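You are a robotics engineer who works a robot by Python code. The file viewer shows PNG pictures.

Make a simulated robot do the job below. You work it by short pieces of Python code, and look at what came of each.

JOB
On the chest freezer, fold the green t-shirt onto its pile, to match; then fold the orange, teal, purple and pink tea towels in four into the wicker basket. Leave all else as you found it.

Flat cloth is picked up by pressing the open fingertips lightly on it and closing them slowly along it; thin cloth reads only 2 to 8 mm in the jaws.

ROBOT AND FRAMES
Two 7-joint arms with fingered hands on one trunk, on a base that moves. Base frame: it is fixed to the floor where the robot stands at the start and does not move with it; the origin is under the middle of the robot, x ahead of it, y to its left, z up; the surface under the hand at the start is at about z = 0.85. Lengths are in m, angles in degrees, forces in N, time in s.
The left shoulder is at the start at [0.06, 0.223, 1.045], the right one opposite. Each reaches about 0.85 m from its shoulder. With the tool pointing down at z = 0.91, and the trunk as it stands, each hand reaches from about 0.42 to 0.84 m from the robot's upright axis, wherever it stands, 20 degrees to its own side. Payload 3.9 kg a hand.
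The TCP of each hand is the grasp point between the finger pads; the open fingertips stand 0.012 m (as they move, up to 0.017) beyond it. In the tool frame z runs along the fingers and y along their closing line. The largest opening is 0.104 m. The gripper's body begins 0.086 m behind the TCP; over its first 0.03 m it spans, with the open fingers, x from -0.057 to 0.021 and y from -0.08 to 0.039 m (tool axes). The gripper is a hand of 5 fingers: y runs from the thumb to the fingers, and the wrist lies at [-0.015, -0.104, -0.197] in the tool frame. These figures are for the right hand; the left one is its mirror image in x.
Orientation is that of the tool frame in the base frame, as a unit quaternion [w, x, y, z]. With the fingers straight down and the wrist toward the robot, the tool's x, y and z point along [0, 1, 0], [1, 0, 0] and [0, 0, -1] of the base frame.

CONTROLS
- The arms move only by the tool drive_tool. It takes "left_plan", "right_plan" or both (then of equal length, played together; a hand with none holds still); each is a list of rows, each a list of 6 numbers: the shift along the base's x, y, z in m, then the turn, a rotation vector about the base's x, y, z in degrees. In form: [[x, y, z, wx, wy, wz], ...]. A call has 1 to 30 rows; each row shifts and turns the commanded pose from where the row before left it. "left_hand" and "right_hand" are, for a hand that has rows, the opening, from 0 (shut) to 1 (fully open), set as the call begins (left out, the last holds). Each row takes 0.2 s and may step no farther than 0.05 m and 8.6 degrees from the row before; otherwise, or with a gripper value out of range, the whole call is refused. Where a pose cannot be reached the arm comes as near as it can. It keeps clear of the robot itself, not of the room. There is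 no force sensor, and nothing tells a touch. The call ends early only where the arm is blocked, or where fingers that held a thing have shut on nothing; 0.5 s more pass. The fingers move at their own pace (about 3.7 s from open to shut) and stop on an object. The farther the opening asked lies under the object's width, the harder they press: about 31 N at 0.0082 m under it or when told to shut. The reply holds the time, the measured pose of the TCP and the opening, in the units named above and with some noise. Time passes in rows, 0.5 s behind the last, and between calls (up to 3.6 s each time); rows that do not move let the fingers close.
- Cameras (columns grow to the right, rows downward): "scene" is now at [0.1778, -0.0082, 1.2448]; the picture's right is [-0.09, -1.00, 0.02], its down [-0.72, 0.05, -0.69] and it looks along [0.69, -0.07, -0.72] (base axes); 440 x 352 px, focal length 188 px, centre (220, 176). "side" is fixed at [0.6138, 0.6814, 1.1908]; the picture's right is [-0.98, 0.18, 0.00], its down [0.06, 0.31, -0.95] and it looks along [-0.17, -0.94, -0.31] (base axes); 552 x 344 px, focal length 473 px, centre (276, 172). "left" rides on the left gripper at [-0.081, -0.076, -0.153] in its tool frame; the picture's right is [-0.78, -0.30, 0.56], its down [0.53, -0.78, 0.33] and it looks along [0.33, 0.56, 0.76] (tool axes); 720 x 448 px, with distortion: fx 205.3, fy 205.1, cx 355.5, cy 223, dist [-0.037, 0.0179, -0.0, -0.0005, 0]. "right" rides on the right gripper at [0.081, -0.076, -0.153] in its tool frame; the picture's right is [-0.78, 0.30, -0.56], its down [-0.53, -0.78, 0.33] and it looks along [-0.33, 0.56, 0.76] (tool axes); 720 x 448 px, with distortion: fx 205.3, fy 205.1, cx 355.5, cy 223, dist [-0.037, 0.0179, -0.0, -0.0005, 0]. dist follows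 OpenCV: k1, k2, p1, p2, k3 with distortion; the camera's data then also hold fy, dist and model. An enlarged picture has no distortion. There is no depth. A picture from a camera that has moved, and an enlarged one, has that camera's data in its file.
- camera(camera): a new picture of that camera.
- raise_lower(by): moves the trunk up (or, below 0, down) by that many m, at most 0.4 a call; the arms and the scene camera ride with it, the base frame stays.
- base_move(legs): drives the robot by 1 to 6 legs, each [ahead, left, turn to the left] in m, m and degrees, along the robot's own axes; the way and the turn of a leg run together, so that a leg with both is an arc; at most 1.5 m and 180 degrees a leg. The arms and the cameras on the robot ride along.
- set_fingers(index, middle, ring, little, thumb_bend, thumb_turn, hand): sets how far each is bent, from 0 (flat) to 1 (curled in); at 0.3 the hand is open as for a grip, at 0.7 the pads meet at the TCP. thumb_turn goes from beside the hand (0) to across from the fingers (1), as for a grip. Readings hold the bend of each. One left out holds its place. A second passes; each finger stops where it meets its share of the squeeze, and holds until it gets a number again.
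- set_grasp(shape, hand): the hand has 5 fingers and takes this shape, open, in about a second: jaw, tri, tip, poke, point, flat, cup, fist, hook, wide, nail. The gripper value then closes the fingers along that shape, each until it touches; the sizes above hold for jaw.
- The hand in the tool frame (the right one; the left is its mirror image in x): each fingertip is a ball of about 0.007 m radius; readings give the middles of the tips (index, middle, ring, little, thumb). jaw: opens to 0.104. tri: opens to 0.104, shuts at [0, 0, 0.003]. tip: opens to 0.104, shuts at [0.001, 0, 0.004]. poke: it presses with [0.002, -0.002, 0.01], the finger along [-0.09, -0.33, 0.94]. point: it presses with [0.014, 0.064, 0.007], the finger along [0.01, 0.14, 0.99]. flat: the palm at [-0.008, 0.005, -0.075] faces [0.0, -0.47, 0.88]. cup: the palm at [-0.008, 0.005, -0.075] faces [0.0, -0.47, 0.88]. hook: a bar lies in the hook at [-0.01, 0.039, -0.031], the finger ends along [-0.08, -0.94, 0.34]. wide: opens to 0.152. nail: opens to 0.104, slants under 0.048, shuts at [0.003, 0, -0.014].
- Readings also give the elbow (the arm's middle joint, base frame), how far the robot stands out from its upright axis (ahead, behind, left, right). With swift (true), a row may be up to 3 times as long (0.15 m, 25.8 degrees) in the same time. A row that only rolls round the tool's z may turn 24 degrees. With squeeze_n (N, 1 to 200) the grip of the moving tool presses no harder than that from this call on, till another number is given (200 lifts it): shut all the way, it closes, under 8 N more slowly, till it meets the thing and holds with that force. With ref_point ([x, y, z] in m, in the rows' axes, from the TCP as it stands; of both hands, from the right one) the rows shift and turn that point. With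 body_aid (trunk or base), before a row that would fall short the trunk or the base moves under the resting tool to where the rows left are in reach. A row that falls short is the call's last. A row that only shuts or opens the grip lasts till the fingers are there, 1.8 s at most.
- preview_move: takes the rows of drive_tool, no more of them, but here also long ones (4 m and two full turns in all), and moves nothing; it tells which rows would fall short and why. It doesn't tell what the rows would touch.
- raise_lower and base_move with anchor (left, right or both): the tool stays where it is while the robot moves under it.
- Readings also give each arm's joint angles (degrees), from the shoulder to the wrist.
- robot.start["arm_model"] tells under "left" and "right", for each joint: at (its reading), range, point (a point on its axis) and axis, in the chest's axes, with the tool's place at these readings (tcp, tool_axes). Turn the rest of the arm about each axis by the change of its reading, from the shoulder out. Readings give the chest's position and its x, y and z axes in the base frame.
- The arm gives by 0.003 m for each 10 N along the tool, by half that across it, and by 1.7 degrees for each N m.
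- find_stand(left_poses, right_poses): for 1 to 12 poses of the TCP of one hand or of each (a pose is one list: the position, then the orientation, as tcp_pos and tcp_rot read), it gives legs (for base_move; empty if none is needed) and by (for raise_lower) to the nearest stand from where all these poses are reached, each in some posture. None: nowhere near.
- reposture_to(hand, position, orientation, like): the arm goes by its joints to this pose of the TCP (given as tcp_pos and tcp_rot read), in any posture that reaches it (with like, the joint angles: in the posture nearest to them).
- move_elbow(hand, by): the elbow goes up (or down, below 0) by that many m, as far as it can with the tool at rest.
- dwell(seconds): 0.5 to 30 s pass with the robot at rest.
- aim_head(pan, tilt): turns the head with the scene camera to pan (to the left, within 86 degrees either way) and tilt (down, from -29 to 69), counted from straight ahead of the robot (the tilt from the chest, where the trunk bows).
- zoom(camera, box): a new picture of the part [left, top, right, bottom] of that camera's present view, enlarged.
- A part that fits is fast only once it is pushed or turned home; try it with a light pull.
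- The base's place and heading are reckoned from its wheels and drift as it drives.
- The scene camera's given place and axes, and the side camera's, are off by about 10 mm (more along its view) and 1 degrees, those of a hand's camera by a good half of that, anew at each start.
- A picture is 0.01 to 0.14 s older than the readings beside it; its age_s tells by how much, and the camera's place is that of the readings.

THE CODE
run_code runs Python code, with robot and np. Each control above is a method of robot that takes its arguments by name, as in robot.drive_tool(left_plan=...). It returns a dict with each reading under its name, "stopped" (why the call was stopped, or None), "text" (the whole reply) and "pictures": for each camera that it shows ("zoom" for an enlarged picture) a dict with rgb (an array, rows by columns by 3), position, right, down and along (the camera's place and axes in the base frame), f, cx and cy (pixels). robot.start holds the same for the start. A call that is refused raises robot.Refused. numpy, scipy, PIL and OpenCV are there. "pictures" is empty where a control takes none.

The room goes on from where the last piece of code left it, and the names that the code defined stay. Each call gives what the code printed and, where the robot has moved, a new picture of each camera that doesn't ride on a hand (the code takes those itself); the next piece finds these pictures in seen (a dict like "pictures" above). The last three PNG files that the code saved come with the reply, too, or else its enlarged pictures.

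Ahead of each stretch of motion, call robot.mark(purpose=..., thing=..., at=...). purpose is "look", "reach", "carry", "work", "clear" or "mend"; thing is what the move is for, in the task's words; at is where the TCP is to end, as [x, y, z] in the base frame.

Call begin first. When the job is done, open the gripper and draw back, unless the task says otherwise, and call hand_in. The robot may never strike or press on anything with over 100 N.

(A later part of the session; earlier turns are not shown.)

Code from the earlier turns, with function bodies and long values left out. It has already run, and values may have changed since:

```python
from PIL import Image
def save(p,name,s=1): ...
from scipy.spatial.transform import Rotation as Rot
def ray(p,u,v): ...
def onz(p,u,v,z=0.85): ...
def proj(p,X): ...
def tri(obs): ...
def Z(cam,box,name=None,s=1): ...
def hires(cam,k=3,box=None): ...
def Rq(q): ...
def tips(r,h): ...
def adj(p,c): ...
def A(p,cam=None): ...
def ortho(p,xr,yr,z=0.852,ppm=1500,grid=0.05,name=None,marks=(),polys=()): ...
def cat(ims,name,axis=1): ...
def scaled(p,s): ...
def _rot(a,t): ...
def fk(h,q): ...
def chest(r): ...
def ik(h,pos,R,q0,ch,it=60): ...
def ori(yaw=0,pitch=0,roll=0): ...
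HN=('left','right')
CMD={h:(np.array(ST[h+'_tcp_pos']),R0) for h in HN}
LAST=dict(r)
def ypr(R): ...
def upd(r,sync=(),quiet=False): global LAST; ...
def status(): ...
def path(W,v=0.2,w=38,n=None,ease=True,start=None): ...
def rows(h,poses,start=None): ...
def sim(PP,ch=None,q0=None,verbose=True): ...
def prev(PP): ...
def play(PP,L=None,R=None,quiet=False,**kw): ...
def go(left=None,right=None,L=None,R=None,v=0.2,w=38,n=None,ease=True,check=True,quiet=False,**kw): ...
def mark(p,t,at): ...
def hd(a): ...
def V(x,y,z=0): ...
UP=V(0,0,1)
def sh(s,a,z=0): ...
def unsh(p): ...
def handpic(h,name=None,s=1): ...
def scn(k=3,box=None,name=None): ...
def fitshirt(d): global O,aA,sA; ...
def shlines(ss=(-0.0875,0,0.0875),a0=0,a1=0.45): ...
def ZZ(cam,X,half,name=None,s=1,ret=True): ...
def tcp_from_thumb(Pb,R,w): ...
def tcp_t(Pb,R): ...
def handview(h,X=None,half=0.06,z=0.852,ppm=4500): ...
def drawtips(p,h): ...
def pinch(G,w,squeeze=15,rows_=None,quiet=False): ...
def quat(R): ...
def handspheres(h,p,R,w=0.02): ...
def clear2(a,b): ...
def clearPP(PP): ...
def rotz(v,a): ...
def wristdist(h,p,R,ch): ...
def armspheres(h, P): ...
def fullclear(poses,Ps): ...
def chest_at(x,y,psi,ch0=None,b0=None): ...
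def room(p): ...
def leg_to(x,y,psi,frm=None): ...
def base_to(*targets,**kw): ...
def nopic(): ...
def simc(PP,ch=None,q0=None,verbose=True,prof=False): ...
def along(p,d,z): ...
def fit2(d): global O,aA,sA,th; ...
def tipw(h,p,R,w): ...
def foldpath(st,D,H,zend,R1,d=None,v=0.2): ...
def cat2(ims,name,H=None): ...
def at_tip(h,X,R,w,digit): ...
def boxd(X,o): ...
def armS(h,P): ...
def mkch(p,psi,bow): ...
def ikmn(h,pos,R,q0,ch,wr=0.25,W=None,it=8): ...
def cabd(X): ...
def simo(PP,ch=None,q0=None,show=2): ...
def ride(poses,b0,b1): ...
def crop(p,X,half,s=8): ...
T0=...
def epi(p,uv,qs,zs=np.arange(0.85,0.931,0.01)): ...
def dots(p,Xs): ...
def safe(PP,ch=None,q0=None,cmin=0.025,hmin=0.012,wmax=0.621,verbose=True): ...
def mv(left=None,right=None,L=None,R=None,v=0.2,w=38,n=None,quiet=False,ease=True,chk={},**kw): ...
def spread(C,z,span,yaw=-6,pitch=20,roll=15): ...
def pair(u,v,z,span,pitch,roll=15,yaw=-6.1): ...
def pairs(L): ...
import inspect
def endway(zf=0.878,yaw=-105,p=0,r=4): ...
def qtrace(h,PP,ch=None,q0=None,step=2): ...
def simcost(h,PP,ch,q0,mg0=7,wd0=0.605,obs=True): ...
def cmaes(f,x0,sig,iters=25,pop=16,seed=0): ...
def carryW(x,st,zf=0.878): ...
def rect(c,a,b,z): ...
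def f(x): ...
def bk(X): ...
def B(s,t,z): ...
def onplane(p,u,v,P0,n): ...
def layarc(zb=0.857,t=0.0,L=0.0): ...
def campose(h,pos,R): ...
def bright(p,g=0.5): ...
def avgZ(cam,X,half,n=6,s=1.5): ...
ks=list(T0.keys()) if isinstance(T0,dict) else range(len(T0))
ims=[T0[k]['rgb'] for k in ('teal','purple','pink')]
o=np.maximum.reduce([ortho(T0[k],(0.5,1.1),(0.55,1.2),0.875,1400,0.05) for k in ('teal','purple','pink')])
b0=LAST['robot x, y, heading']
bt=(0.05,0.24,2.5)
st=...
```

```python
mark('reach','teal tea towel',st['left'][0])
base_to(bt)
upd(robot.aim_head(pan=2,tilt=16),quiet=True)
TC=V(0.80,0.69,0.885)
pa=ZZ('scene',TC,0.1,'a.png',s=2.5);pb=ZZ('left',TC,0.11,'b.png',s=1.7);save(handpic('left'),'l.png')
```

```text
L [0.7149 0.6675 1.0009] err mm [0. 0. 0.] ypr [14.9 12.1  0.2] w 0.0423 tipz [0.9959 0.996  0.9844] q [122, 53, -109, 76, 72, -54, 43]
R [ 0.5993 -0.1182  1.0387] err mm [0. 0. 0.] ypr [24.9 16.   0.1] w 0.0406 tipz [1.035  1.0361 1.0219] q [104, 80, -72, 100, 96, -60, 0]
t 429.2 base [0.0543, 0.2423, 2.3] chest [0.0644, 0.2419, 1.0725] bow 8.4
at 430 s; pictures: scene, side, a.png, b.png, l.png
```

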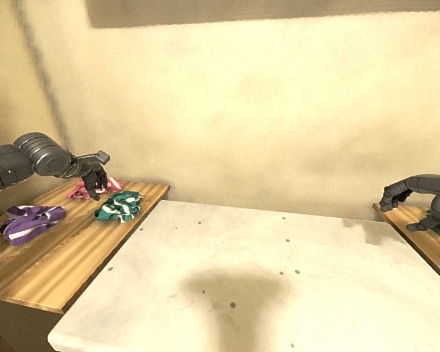

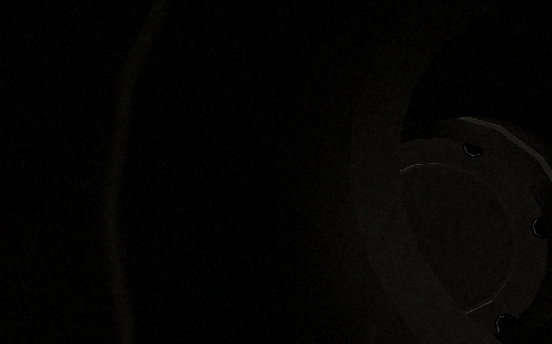

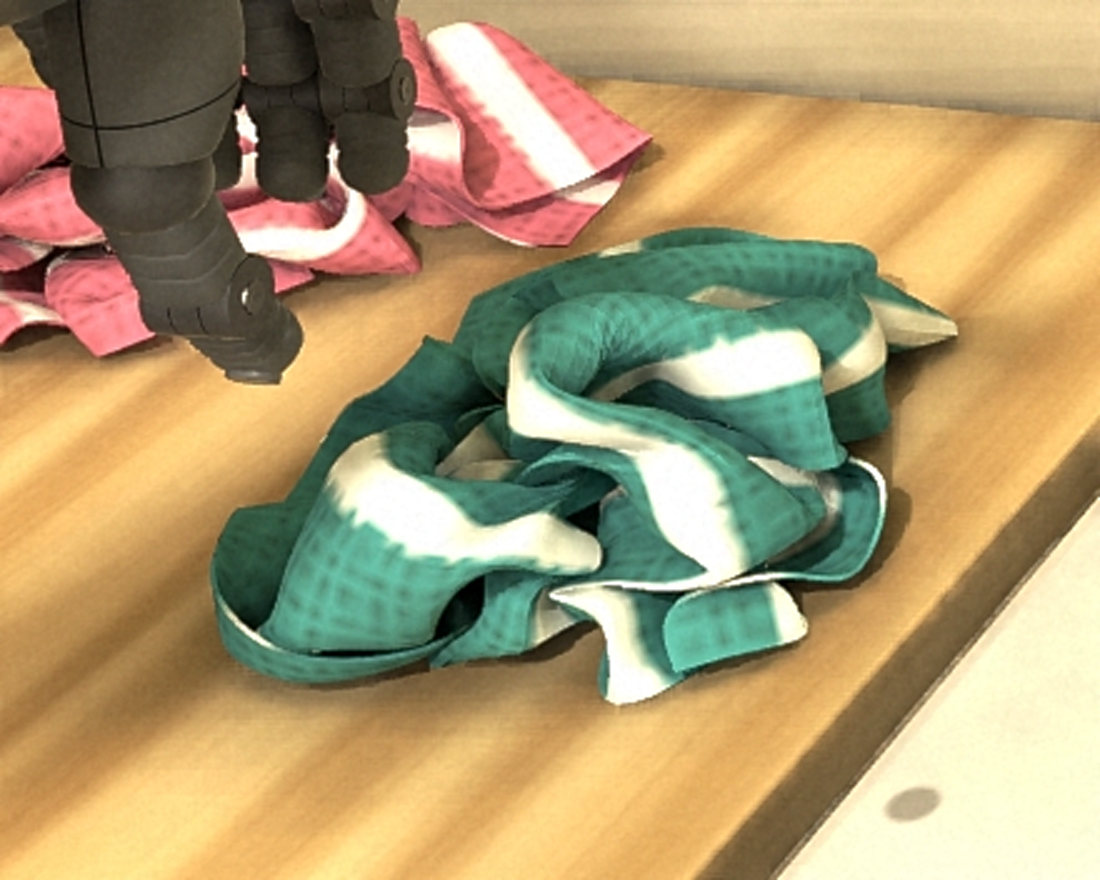

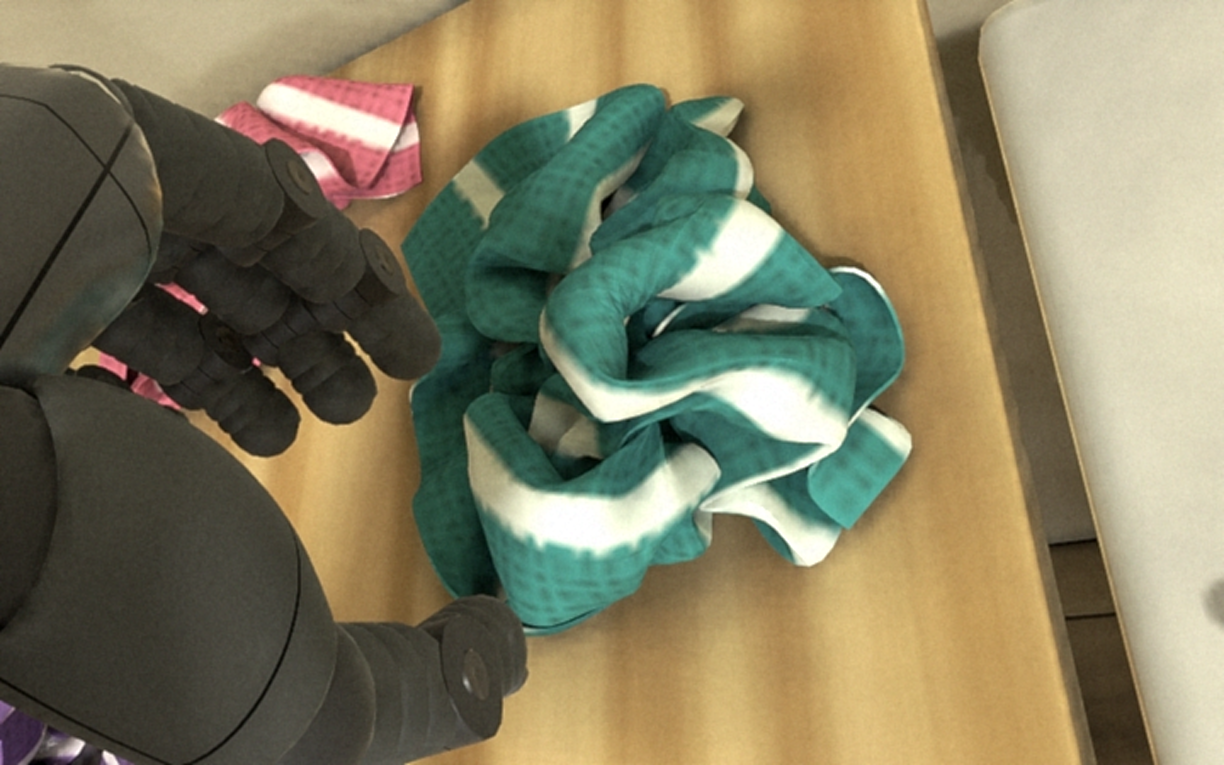

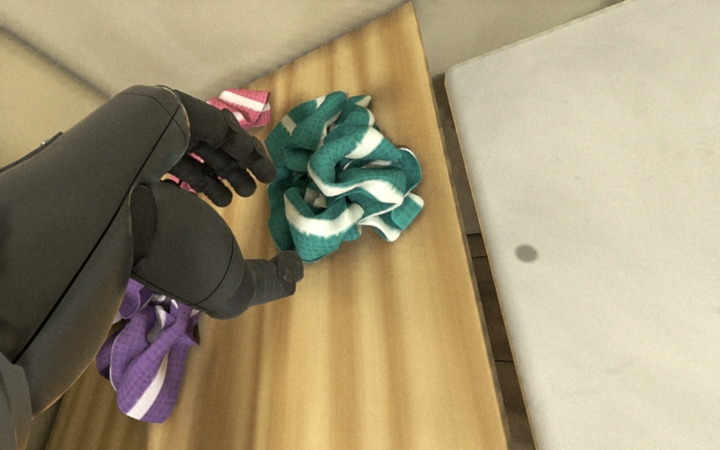

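```python
for nm,obs in dict(corner=[(pa,673,672),(pb,848,528)],hemw=[(pa,806,631),(pb,912,446)],flaptop=[(pa,672,605),(pb,810,475)],white=[(pa,618,703),(pb,808,565)],tipL=[(pa,552,594),(pb,700,508)],loop=[(pa,865,462),(pb,845,268)],ridge=[(pa,515,425),(pb,605,420)],ridgeL=[(pa,600,560),(pb,718,470)],flap2=[(pa,845,462),(pb,838,292)]).items():
    X,e=tri(obs);print(nm,X.round(3),e)
C=tri([(pa,673,672),(pb,848,528)])[0]
pa2=avgZ('scene',C+V(0.015,0,0.005),0.03,s=2.5);pb2=avgZ('left',C+V(0.015,0,0.005),0.04,s=1.6);save(pa2,'a.png');save(pb2,'b.png')
ortho(pb,(0.66,0.88),(0.56,0.78),0.865,4500,0.02,'o.png');
```

```text
corner [0.754 0.64  0.854] [[1.0, -0.4], [-0.5, 0.7]]
hemw [0.775 0.619 0.85 ] [[-5.1, 2.7], [2.6, -4.1]]
flaptop [0.765 0.644 0.865] [[2.1, -0.9], [-1.1, 1.5]]
white [0.75  0.655 0.846] [[-1.2, 0.4], [0.6, -0.8]]
tipL [0.763 0.674 0.868] [[-0.8, 0.2], [0.4, -0.5]]
loop [0.821 0.621 0.871] [[0.7, -0.5], [-0.3, 0.7]]
ridge [0.772 0.678 0.912] [[-1.7, 0.5], [1.0, -1.1]]
ridgeL [0.77  0.665 0.873] [[-2.6, 0.9], [1.4, -1.7]]
flap2 [0.812 0.622 0.876] [[-4.6, 3.0], [2.1, -4.4]]
at 430 s; pictures: a.png, b.png, o.png
```

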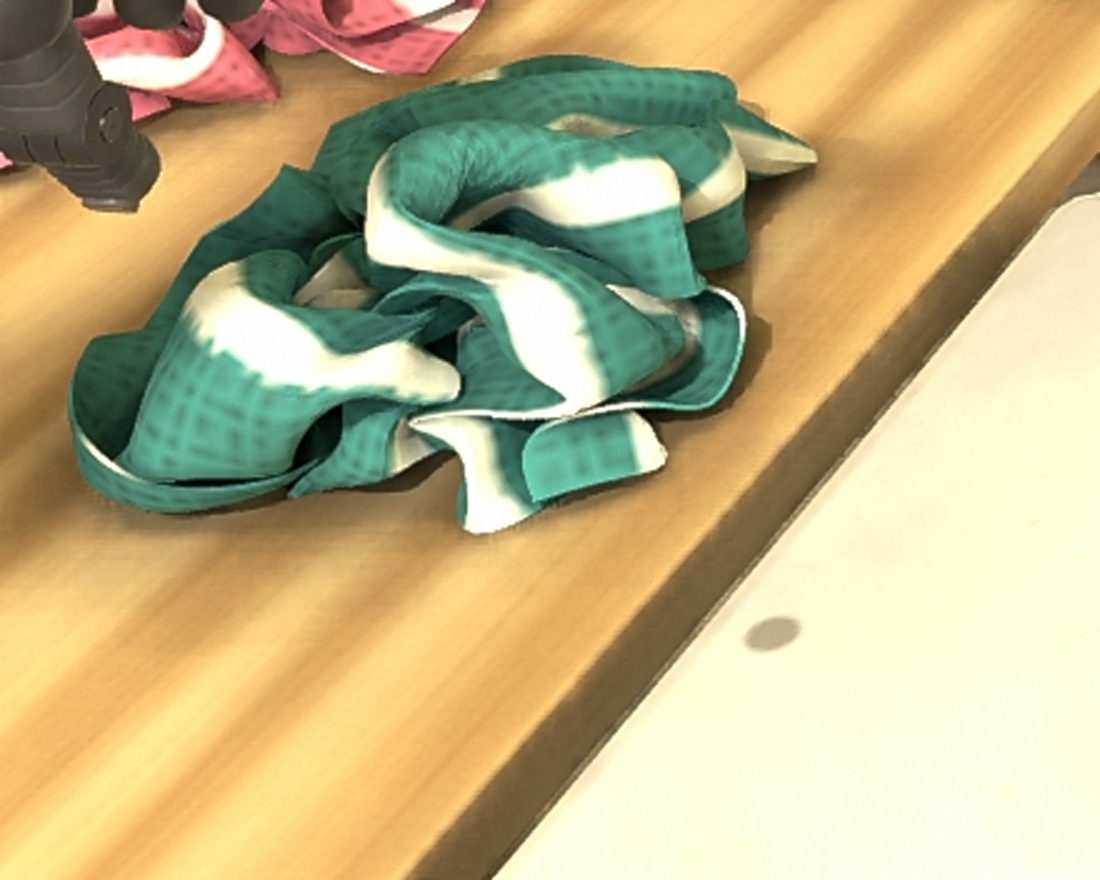

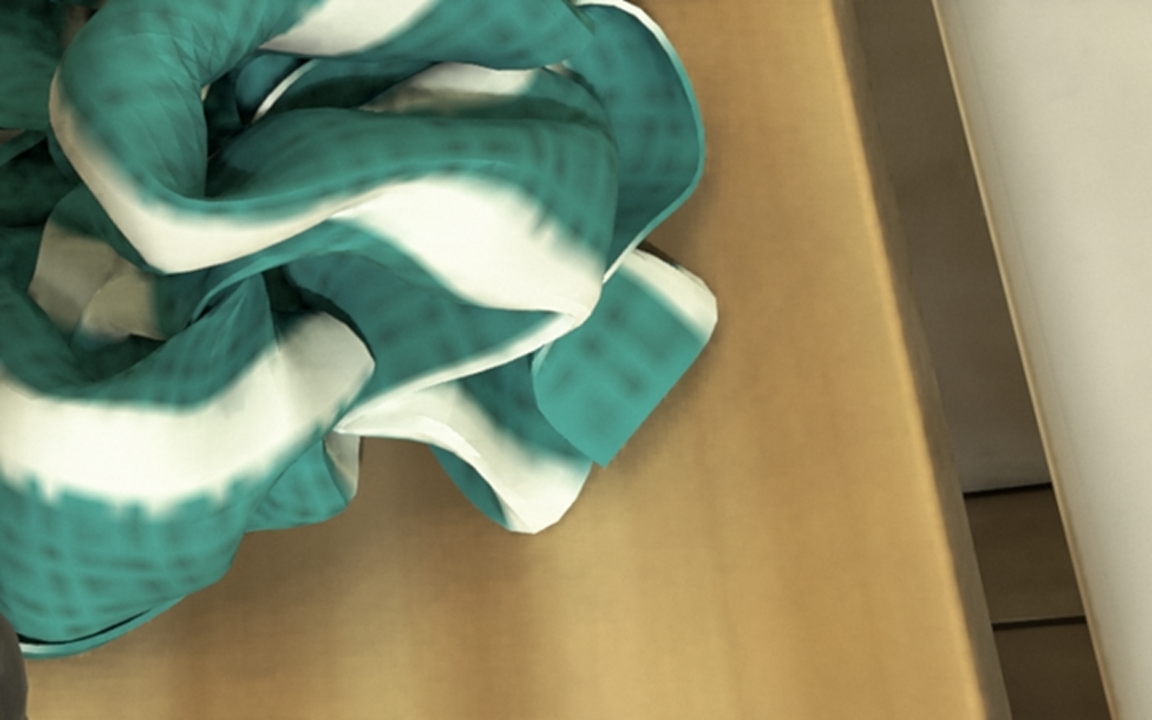

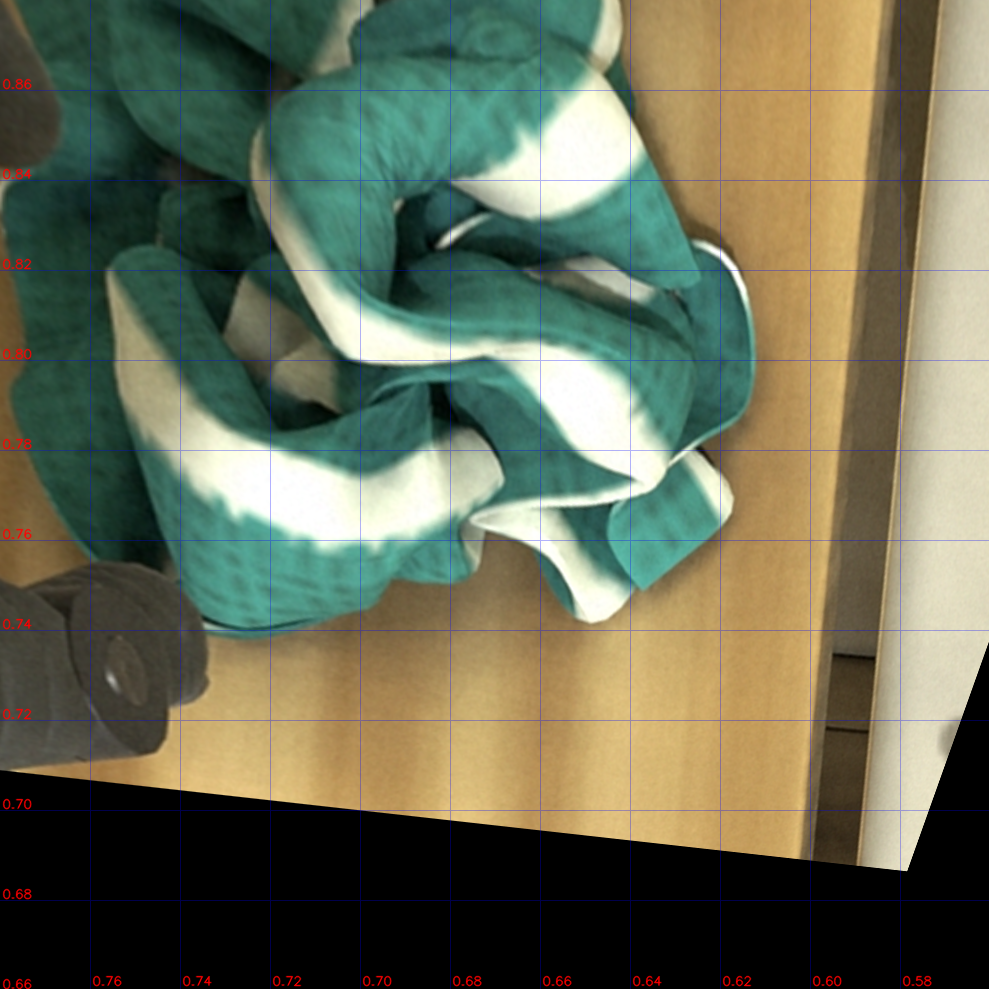

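```python
G=V(0.785,0.668,0.887)
mark('reach','teal tea towel',G)
mv(left=[(G+V(-0.012,-0.002,0.065),ori(14,12)),(G,ori(14,12))],L=0.5,v=0.12)
pa=ZZ('scene',G,0.06,'a.png',s=2);pb=ZZ('left',G,0.07,'b.png',s=1.3)
```

```text
OK rows 7 hands 0.494 | l clear 0.072 rack wd 0.579 margin (37, 3) err 0.000 elb [0.34 0.68 1.1 ] q [106, 40, -110, 54, 75, -39, 39]
INFO: ["left joints allow a turn about the tool's z of: [40.0, -60.0]"]
L [0.7852 0.6702 0.8864] err mm [ 0.2  2.2 -0.6] ypr [13.9 11.9  0. ] w 0.0502 tipz [0.8819 0.8823 0.8687] q [106, 41, -108, 55, 74, -39, 39]
R [ 0.5994 -0.1161  1.0393] err mm [0.1 2.1 0.6] ypr [25.  16.1  0. ] w 0.0406 tipz [1.0356 1.0367 1.0225] q [104, 80, -72, 100, 96, -60, 0]
t 432.2 base [0.0543, 0.2426, 2.3] chest [0.0647, 0.2438, 1.0725] bow 8.5
elbows [0.341, 0.6809, 1.095] [0.2021, -0.292, 1.081] bend [0.51, 0.5, 0.5, 0.5, 0.52] [0.55, 0.55, 0.54, 0.55, 0.54]
at 432 s; pictures: scene, side, a.png, b.png
```

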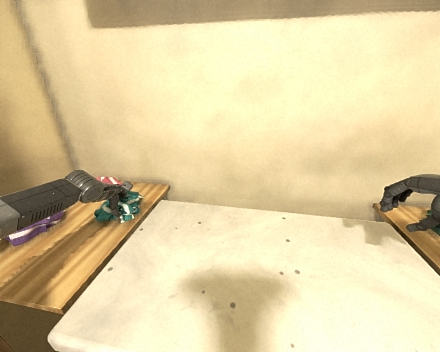

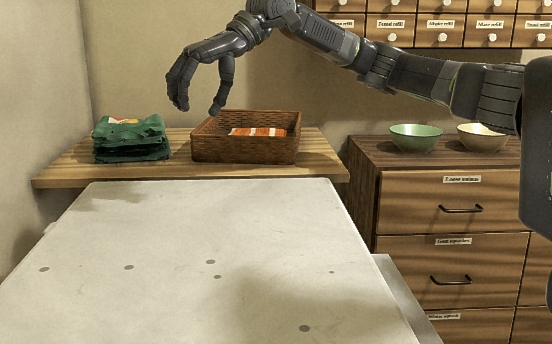

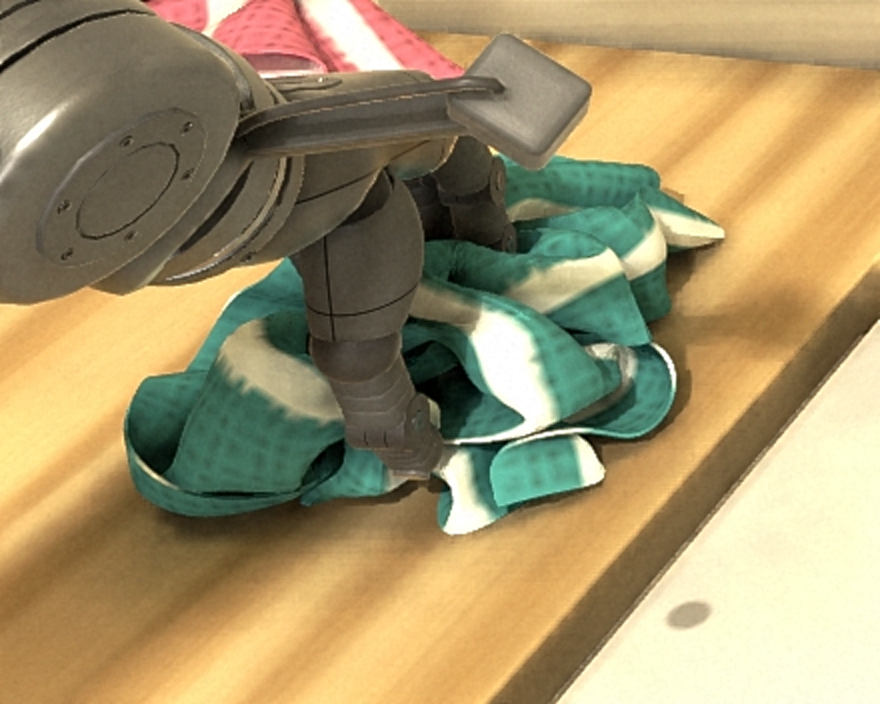

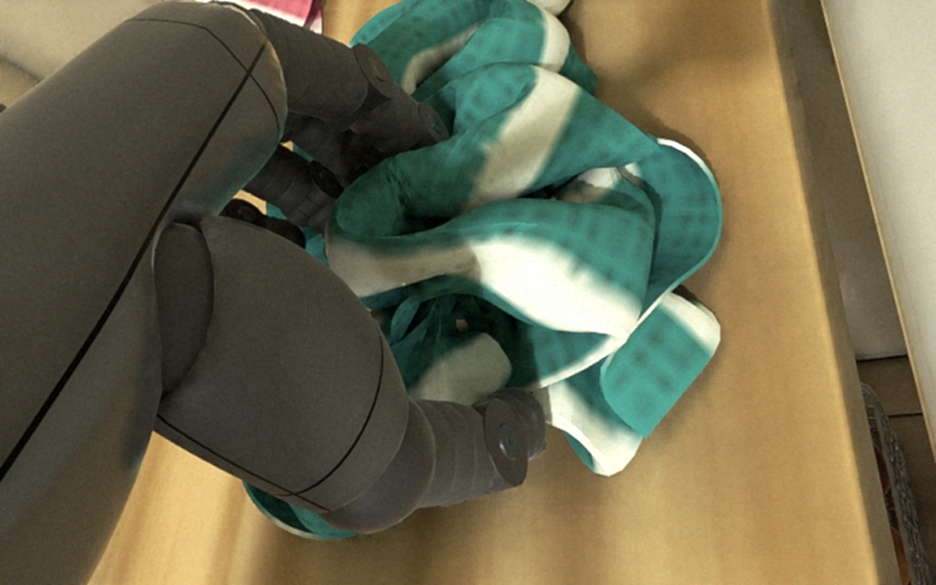

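```python
mark('carry','teal tea towel',(0.64,0.43,1.37))
W=[(V(0.77,0.66,1.06),ori(10,20)),(V(0.71,0.57,1.26),ori(0,35)),(V(0.64,0.43,1.37),ori(-10,45))]
assert safe(path({'left':W}))
pinch({'left':V(0,0,0.006)},0.05,squeeze=25)
mv(left=W,v=0.2)
pa=scn(3,[60,0,330,300],'a.png');pb=handpic('right');save(pb,'b.png');pc=A(hires('side',2));save(pc,'c.png')
```

```text
OK rows 16 hands 0.491 | l clear 0.086 rack wd 0.576 margin (22, 1) err 0.000 elb [0.26 0.67 1.27] q [147, 39, -92, 82, 76, -55, 42]
INFO: ["left joints allow a turn about the tool's z of: [40.0, -60.0]"]
L [0.7848 0.6697 0.8927] err mm [-0.2  1.7 -0.3] ypr [13.9 12.1 -0. ] w 0.0 tipz [0.8821 0.8811 0.8795] q [106, 41, -108, 55, 74, -40, 38]
R [ 0.5994 -0.1161  1.0392] err mm [0.1 2.1 0.5] ypr [25.  16.1  0. ] w 0.0406 tipz [1.0355 1.0366 1.0224] q [104, 80, -72, 100, 96, -60, 0]
t 437.3 base [0.0543, 0.2426, 2.3] chest [0.0647, 0.2437, 1.0725] bow 8.5
OK rows 16 hands 0.491 | l clear 0.085 rack wd 0.576 margin (23, 1) err 0.000 elb [0.26 0.67 1.27] q [147, 39, -92, 82, 76, -56, 42]
INFO: ["left joints allow a turn about the tool's z of: [80.0, -110.0]"]
L [0.6401 0.4327 1.3692] err mm [ 0.1  2.7 -0.8] ypr [-9.6 45.  -0.5] w 0.0 tipz [1.3622 1.3611 1.3524] q [147, 40, -92, 82, 76, -55, 42]
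R [ 0.5995 -0.1166  1.039 ] err mm [0.2 1.6 0.3] ypr [25.  16.1  0. ] w 0.0406 tipz [1.0353 1.0364 1.0222] q [104, 80, -72, 100, 96, -60, 0]
t 441.8 base [0.0543, 0.2426, 2.3] chest [0.0641, 0.2433, 1.072] bow 8.5
elbows [0.259, 0.669, 1.266] [0.203, -0.292, 1.081] bend [0.68, 0.7, 0.71, 0.72, 0.7] [0.55, 0.55, 0.54, 0.55, 0.54]
at 444 s; pictures: scene, side, a.png, b.png, c.png
```

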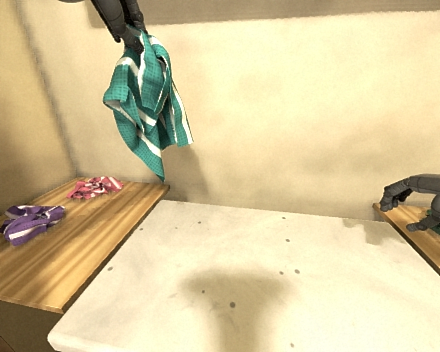

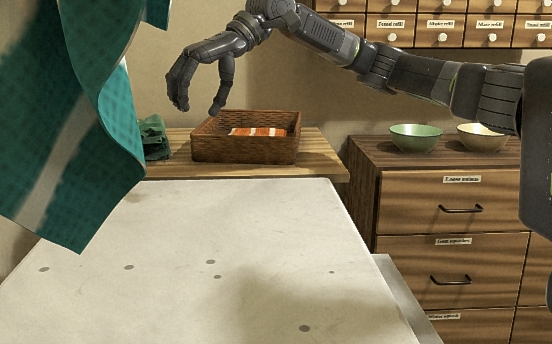

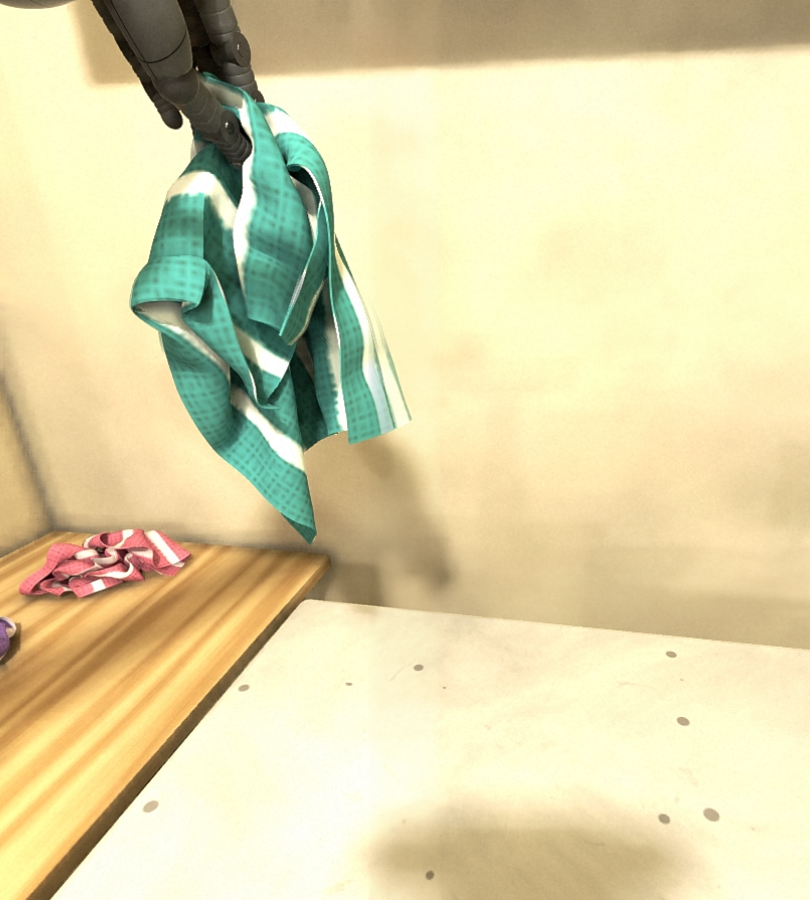

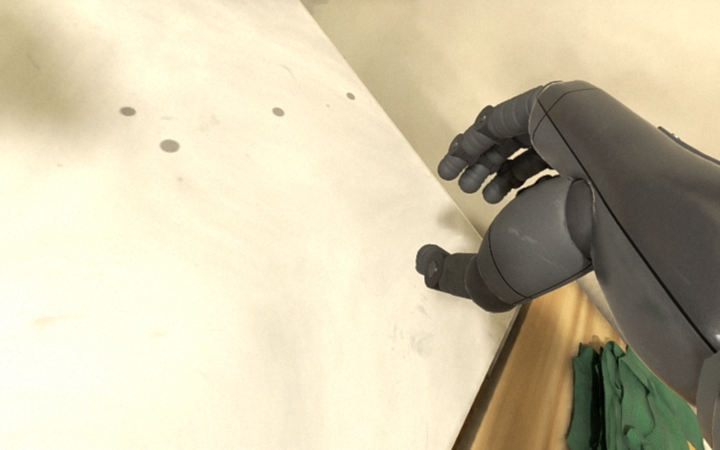

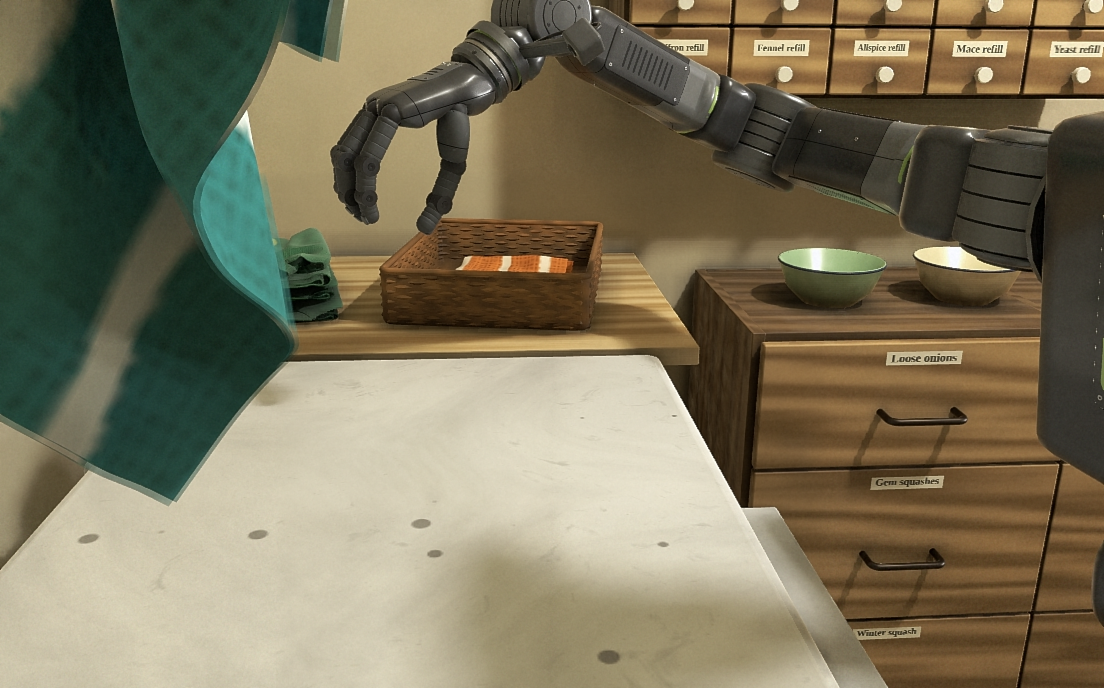

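```python
pa=scn(4,[85,20,225,200]);pa=scaled(pa,1.4);save(pa,'a.png');pb=A(hires('left',2));save(pb,'b.png');pc=A(hires('side',2));save(pc,'c.png')
```

```text
at 444 s; pictures: a.png, b.png, c.png
```

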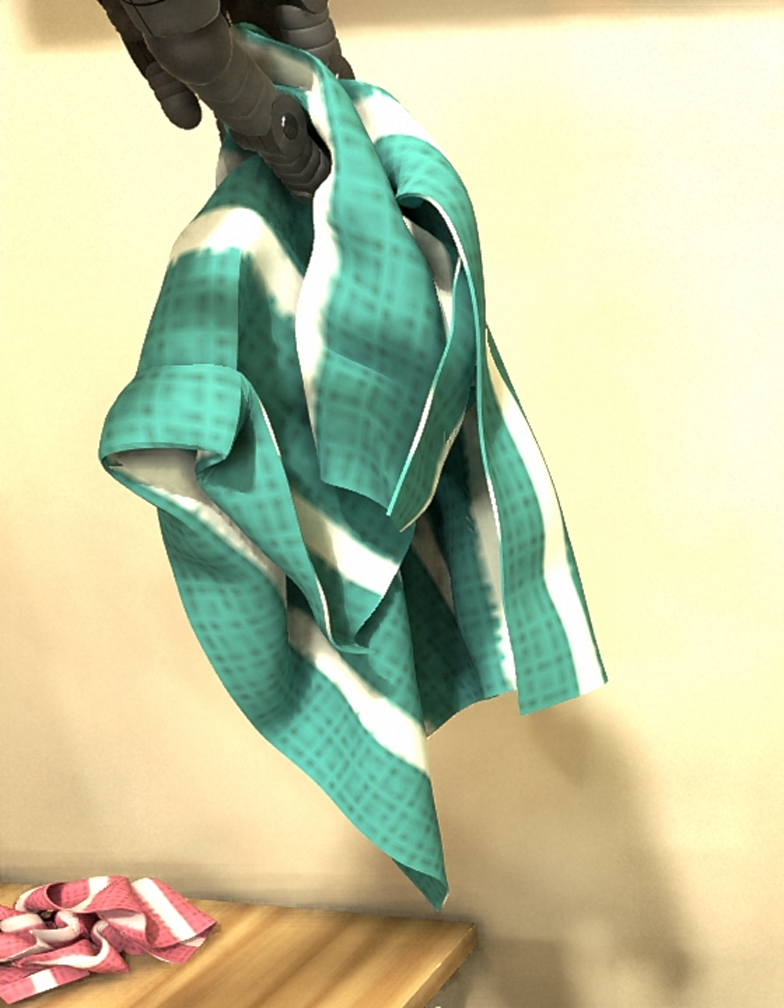

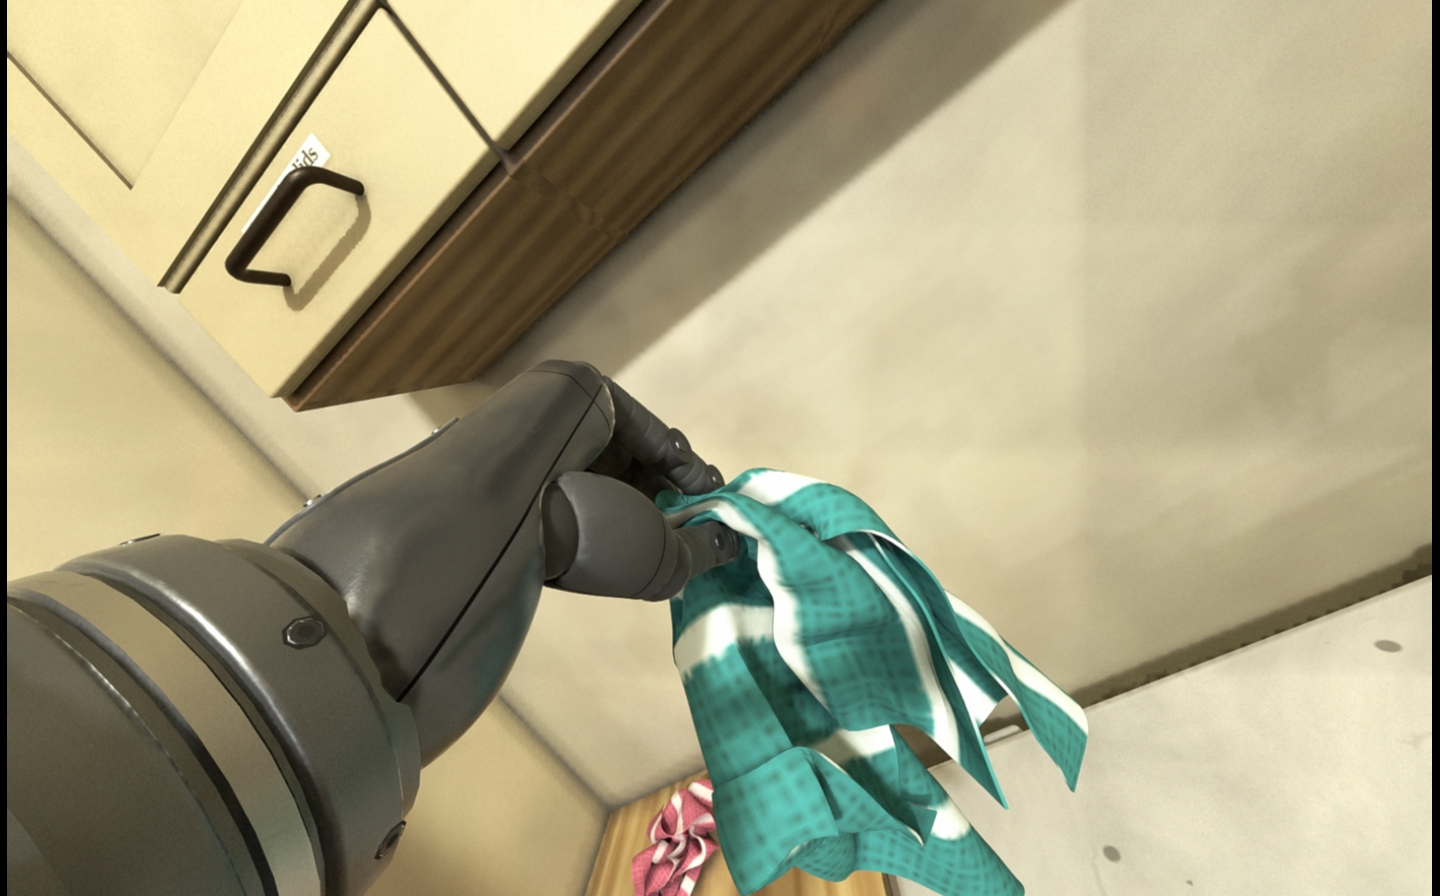

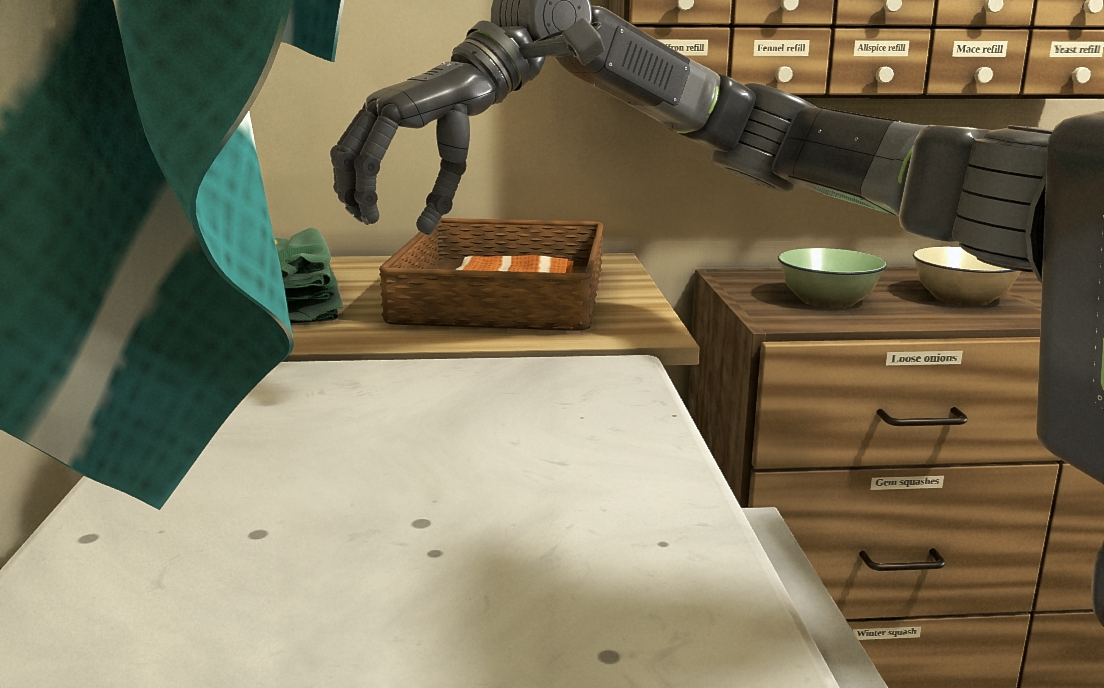

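```python
for nm,obs in dict(K1=[(pa,521,714),(pb,1074,792)],K1s=[(pa,521,714),(pc,334,62)],K1hem=[(pa,607,682),(pb,1087,735)],K2=[(pa,388,514),(pb,1005,808)],K3=[(pa,440,911),(pc,159,509)],K3edge=[(pa,447,893),(pc,290,352)],K4=[(pa,367,650),(pb,923,845)]).items():
    X,e=tri(obs);print(nm,X.round(3),e)
```

```text
K1 [0.621 0.373 1.177] [[-0.8, 0.3], [0.3, -0.7]]
K1s [0.627 0.374 1.177] [[0.0, -2.6], [1.3, 3.5]]
K1hem [0.637 0.347 1.184] [[-13.9, 5.5], [5.7, -11.4]]
K2 [0.576 0.396 1.257] [[-2.0, 0.5], [0.9, -1.9]]
K3 [0.673 0.437 1.065] [[3.3, -8.9], [10.9, 14.0]]
K3edge [0.638 0.416 1.097] [[5.0, -16.2], [15.8, 22.3]]
K4 [0.615 0.435 1.202] [[-17.6, 2.2], [8.1, -13.1]]
at 444 s; pictures: none, as the robot has not moved
```

```python
def nrm(a): a=np.array(a,float);return a/np.linalg.norm(a)
def catchR(hand,h,l,tilt=0):
    h=nrm(h);l=nrm(l-(np.array(l)@h)*h);sg=1 if hand=='right' else -1
    z=h*np.cos(np.radians(tilt))+l*np.sin(np.radians(tilt));y=sg*np.cross(h,l)
    return Rot.from_matrix(np.c_[np.cross(y,z),y,z])
K=V(0.670,0.437,1.065);h_=nrm(V(0.85,0.3,0.42));l_=nrm(V(-0.68,-0.4,0.62));L0=CMD['left'][0].copy()
for spin,LP in [(30,V(0.63,0.38,1.42)),(45,V(0.63,0.40,1.42)),(45,V(0.65,0.44,1.42)),(30,V(0.65,0.38,1.42))]:
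    Rz=Rot.from_euler('z',spin,degrees=True)
    K2=LP+Rz.apply(K-L0);R2=catchR('right',Rz.apply(h_),Rz.apply(l_),-10)
    pre=K2+Rz.apply(0.02*h_+0.02*l_)-R2.apply([0,0,0.10])
    print(spin,K2.round(3),pre.round(3),ypr(R2).round())
    PP=path({'left':[(LP,ori(-10+spin,45))],'right':[(pre,R2)]});safe(PP)
```

```text
30 [0.652 0.401 1.115] [0.596 0.326 1.11 ] [-36.  -9. 105.]
NOT OK rows 17 hands 0.238 | l clear 0.128 rack wd 0.554 margin (13, 1) err 0.000 elb [0.26 0.53 1.34] q [156, 14, -101, 65, 65, -81, 62] | r clear 0.004 top wd 0.432 margin (2, 7) err 0.000 elb [ 0.4  -0.03  0.92] q [71, 14, -64, 118, -19, -79, 169]
45 [0.646 0.426 1.115] [0.611 0.339 1.11 ] [-21.  -9. 105.]
NOT OK rows 16 hands 0.260 | l clear 0.129 rack wd 0.577 margin (13, 1) err 0.000 elb [0.27 0.49 1.34] q [156, 6, -105, 55, 62, -90, 64] | r clear -0.015 top wd 0.434 margin (10, 7) err 0.000 elb [ 0.39 -0.05  0.91] q [66, 18, -55, 115, -7, -56, 162]
45 [0.666 0.466 1.115] [0.631 0.379 1.11 ] [-21.  -9. 105.]
NOT OK rows 16 hands 0.258 | l clear 0.129 rack wd 0.578 margin (15, 1) err 0.000 elb [0.28 0.51 1.33] q [154, 10, -106, 55, 60, -86, 62] | r clear -0.016 top wd 0.434 margin (11, 7) err 0.000 elb [ 0.4  -0.01  0.9 ] q [66, 10, -55, 106, -10, -54, 160]
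30 [0.672 0.401 1.115] [0.616 0.326 1.11 ] [-36.  -9. 105.]
NOT OK rows 17 hands 0.246 | l clear 0.129 rack wd 0.566 margin (15, 1) err 0.000 elb [0.27 0.52 1.33] q [154, 12, -101, 60, 65, -78, 60] | r clear 0.0 top wd 0.432 margin (3, 7) err 0.000 elb [ 0.4  -0.03  0.92] q [70, 14, -62, 114, -19, -75, 168]
at 444 s; pictures: none, as the robot has not moved
```

```python
for spin,LP,lp in [(35,V(0.65,0.40,1.47),50),(45,V(0.65,0.42,1.47),50),(35,V(0.65,0.36,1.47),55)]:
  for tilt in (-25,):
    Rz=Rot.from_euler('z',spin,degrees=True)
    K2=LP+Rz.apply(K-L0);R2=catchR('right',Rz.apply(h_),Rz.apply(l_),tilt)
    pre=K2+Rz.apply(0.02*h_+0.02*l_)-R2.apply([0,0,0.10])
    print(spin,K2.round(3),pre.round(3),ypr(R2).round())
    PP=path({'left':[(LP,ori(-10+spin,lp))],'right':[(pre,R2)]});safe(PP)
qtrace('right',PP)
```

```text
35 [0.671 0.423 1.165] [0.622 0.338 1.185] [-31.  -9.  90.]
OK rows 15 hands 0.175 | l clear 0.129 rack wd 0.591 margin (14, 1) err 0.000 elb [0.27 0.5  1.34] q [156, 7, -102, 49, 61, -77, 56] | r clear 0.143 basket wd 0.433 margin (8, 7) err 0.000 elb [ 0.43 -0.06  1.07] q [98, 19, -67, 110, 19, -76, 163]
45 [0.666 0.446 1.165] [0.633 0.354 1.185] [-21.  -9.  90.]
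OK rows 14 hands 0.175 | l clear 0.13 rack wd 0.604 margin (14, 1) err 0.000 elb [0.28 0.47 1.34] q [155, 2, -106, 41, 59, -82, 56] | r clear 0.144 top wd 0.434 margin (15, 7) err 0.000 elb [ 0.43 -0.07  1.06] q [96, 21, -66, 105, 25, -61, 157]
35 [0.671 0.383 1.165] [0.622 0.298 1.185] [-31.  -9.  90.]
OK rows 15 hands 0.165 | l clear 0.13 rack wd 0.586 margin (14, 1) err 0.000 elb [0.27 0.48 1.34] q [156, 4, -103, 51, 57, -78, 61] | r clear 0.141 basket wd 0.433 margin (9, 7) err 0.000 elb [ 0.42 -0.09  1.07] q [97, 27, -66, 114, 22, -73, 163]
1 [ 0.602 -0.074  1.054] [18. 18. 11.] [105, 77, -72, 103, 95, -57, 14] e 0.0 0.0 elb [ 0.22 -0.29  1.08] wd 0.426
3 [ 0.605 -0.014  1.075] [ 8. 19. 25.] [105, 74, -72, 107, 92, -52, 35] e 0.0 0.0 elb [ 0.23 -0.28  1.08] wd 0.408
5 [0.608 0.045 1.096] [-2. 18. 39.] [105, 70, -72, 111, 83, -48, 60] e 0.0 0.0 elb [ 0.25 -0.27  1.09] wd 0.389
7 [0.612 0.105 1.117] [-11.  14.  53.] [105, 64, -72, 116, 69, -46, 89] e 0.0 0.0 elb [ 0.28 -0.26  1.09] wd 0.37
9 [0.615 0.164 1.138] [-19.   9.  65.] [102, 56, -70, 118, 52, -50, 118] e 0.0 0.0 elb [ 0.32 -0.23  1.09] wd 0.358
11 [0.618 0.224 1.159] [-26.   2.  77.] [100, 44, -68, 119, 37, -60, 141] e 0.0 0.0 elb [ 0.37 -0.18  1.08] wd 0.356
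13 [0.621 0.283 1.18 ] [-30.  -7.  88.] [98, 30, -66, 116, 25, -71, 159] e 0.0 0.0 elb [ 0.41 -0.11  1.07] wd 0.37
14 [0.622 0.298 1.185] [-31.  -9.  90.] [97, 27, -66, 114, 22, -73, 163] e 0.0 0.0 elb [ 0.42 -0.09  1.07] wd 0.376
at 444 s; pictures: none, as the robot has not moved
```

```python
spin=45;LP=V(0.635,0.42,1.465);Rz=Rot.from_euler('z',spin,degrees=True)
K2=LP+Rz.apply(K-L0);R2=catchR('right',Rz.apply(h_),Rz.apply(l_),-22)
tg=K2+Rz.apply(0.02*h_+0.02*l_);pre=tg-R2.apply([0,0,0.11])
mark('reach','teal tea towel',tg)
mv(left=[(LP,ori(35,47))],right=[(pre,R2)],v=0.17)
def looks(X,half=0.07,hand='right'):
    global pa,pb,pc
    pa=ZZ('scene',X,half,'a.png',s=2);pb=ZZ(hand,X,half,'b.png',s=1.4);pc=ZZ('side',X,half,'c.png',s=1.6)
```

```text
OK rows 16 hands 0.199 | l clear 0.129 rack wd 0.601 margin (13, 1) err 0.000 elb [0.27 0.47 1.34] q [156, 3, -105, 43, 61, -85, 55] | r clear 0.12 top wd 0.434 margin (11, 7) err 0.000 elb [ 0.42 -0.07  1.04] q [92, 23, -64, 111, 19, -63, 160]
INFO: ["left joints allow a turn about the tool's z of: [70.0, -20.0]", "right joints allow a turn about the tool's z of: [90.0, -80.0]"]
L [0.6354 0.4232 1.4637] err mm [ 0.4  3.2 -1.3] ypr [34.8 47.1  0.2] w 0.0 tipz [1.4569 1.456  1.4456] q [156, 4, -102, 45, 58, -87, 55]
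R [0.6144 0.3478 1.1755] err mm [0.3 2.4 0.9] ypr [-21.7  -8.9  93. ] w 0.0406 tipz [1.1706 1.1535 1.1724] q [87, 20, -58, 111, 19, -66, 154]
t 448.3 base [0.0543, 0.2426, 2.3] chest [0.0646, 0.2441, 1.0729] bow 8.4
elbows [0.273, 0.481, 1.341] [0.426, -0.058, 1.018] bend [0.69, 0.7, 0.71, 0.72, 0.7] [0.55, 0.55, 0.54, 0.55, 0.54]
at 448 s; pictures: scene, side
```

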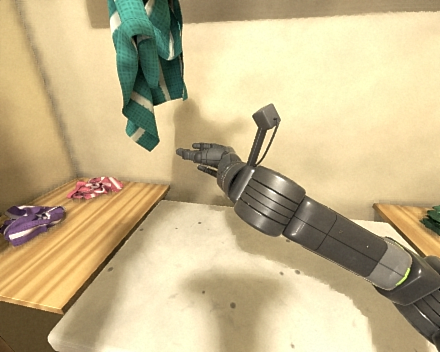

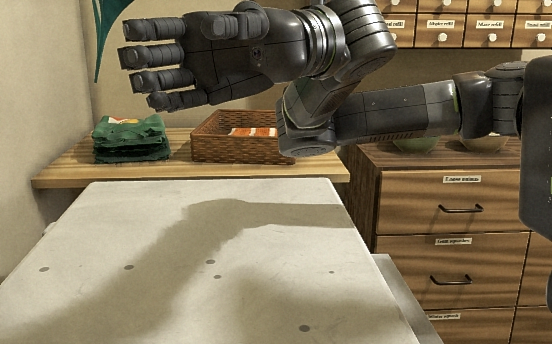

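```python
looks(K2+UP*0.03,0.08)
```

```text
at 449 s; pictures: a.png, b.png, c.png
```

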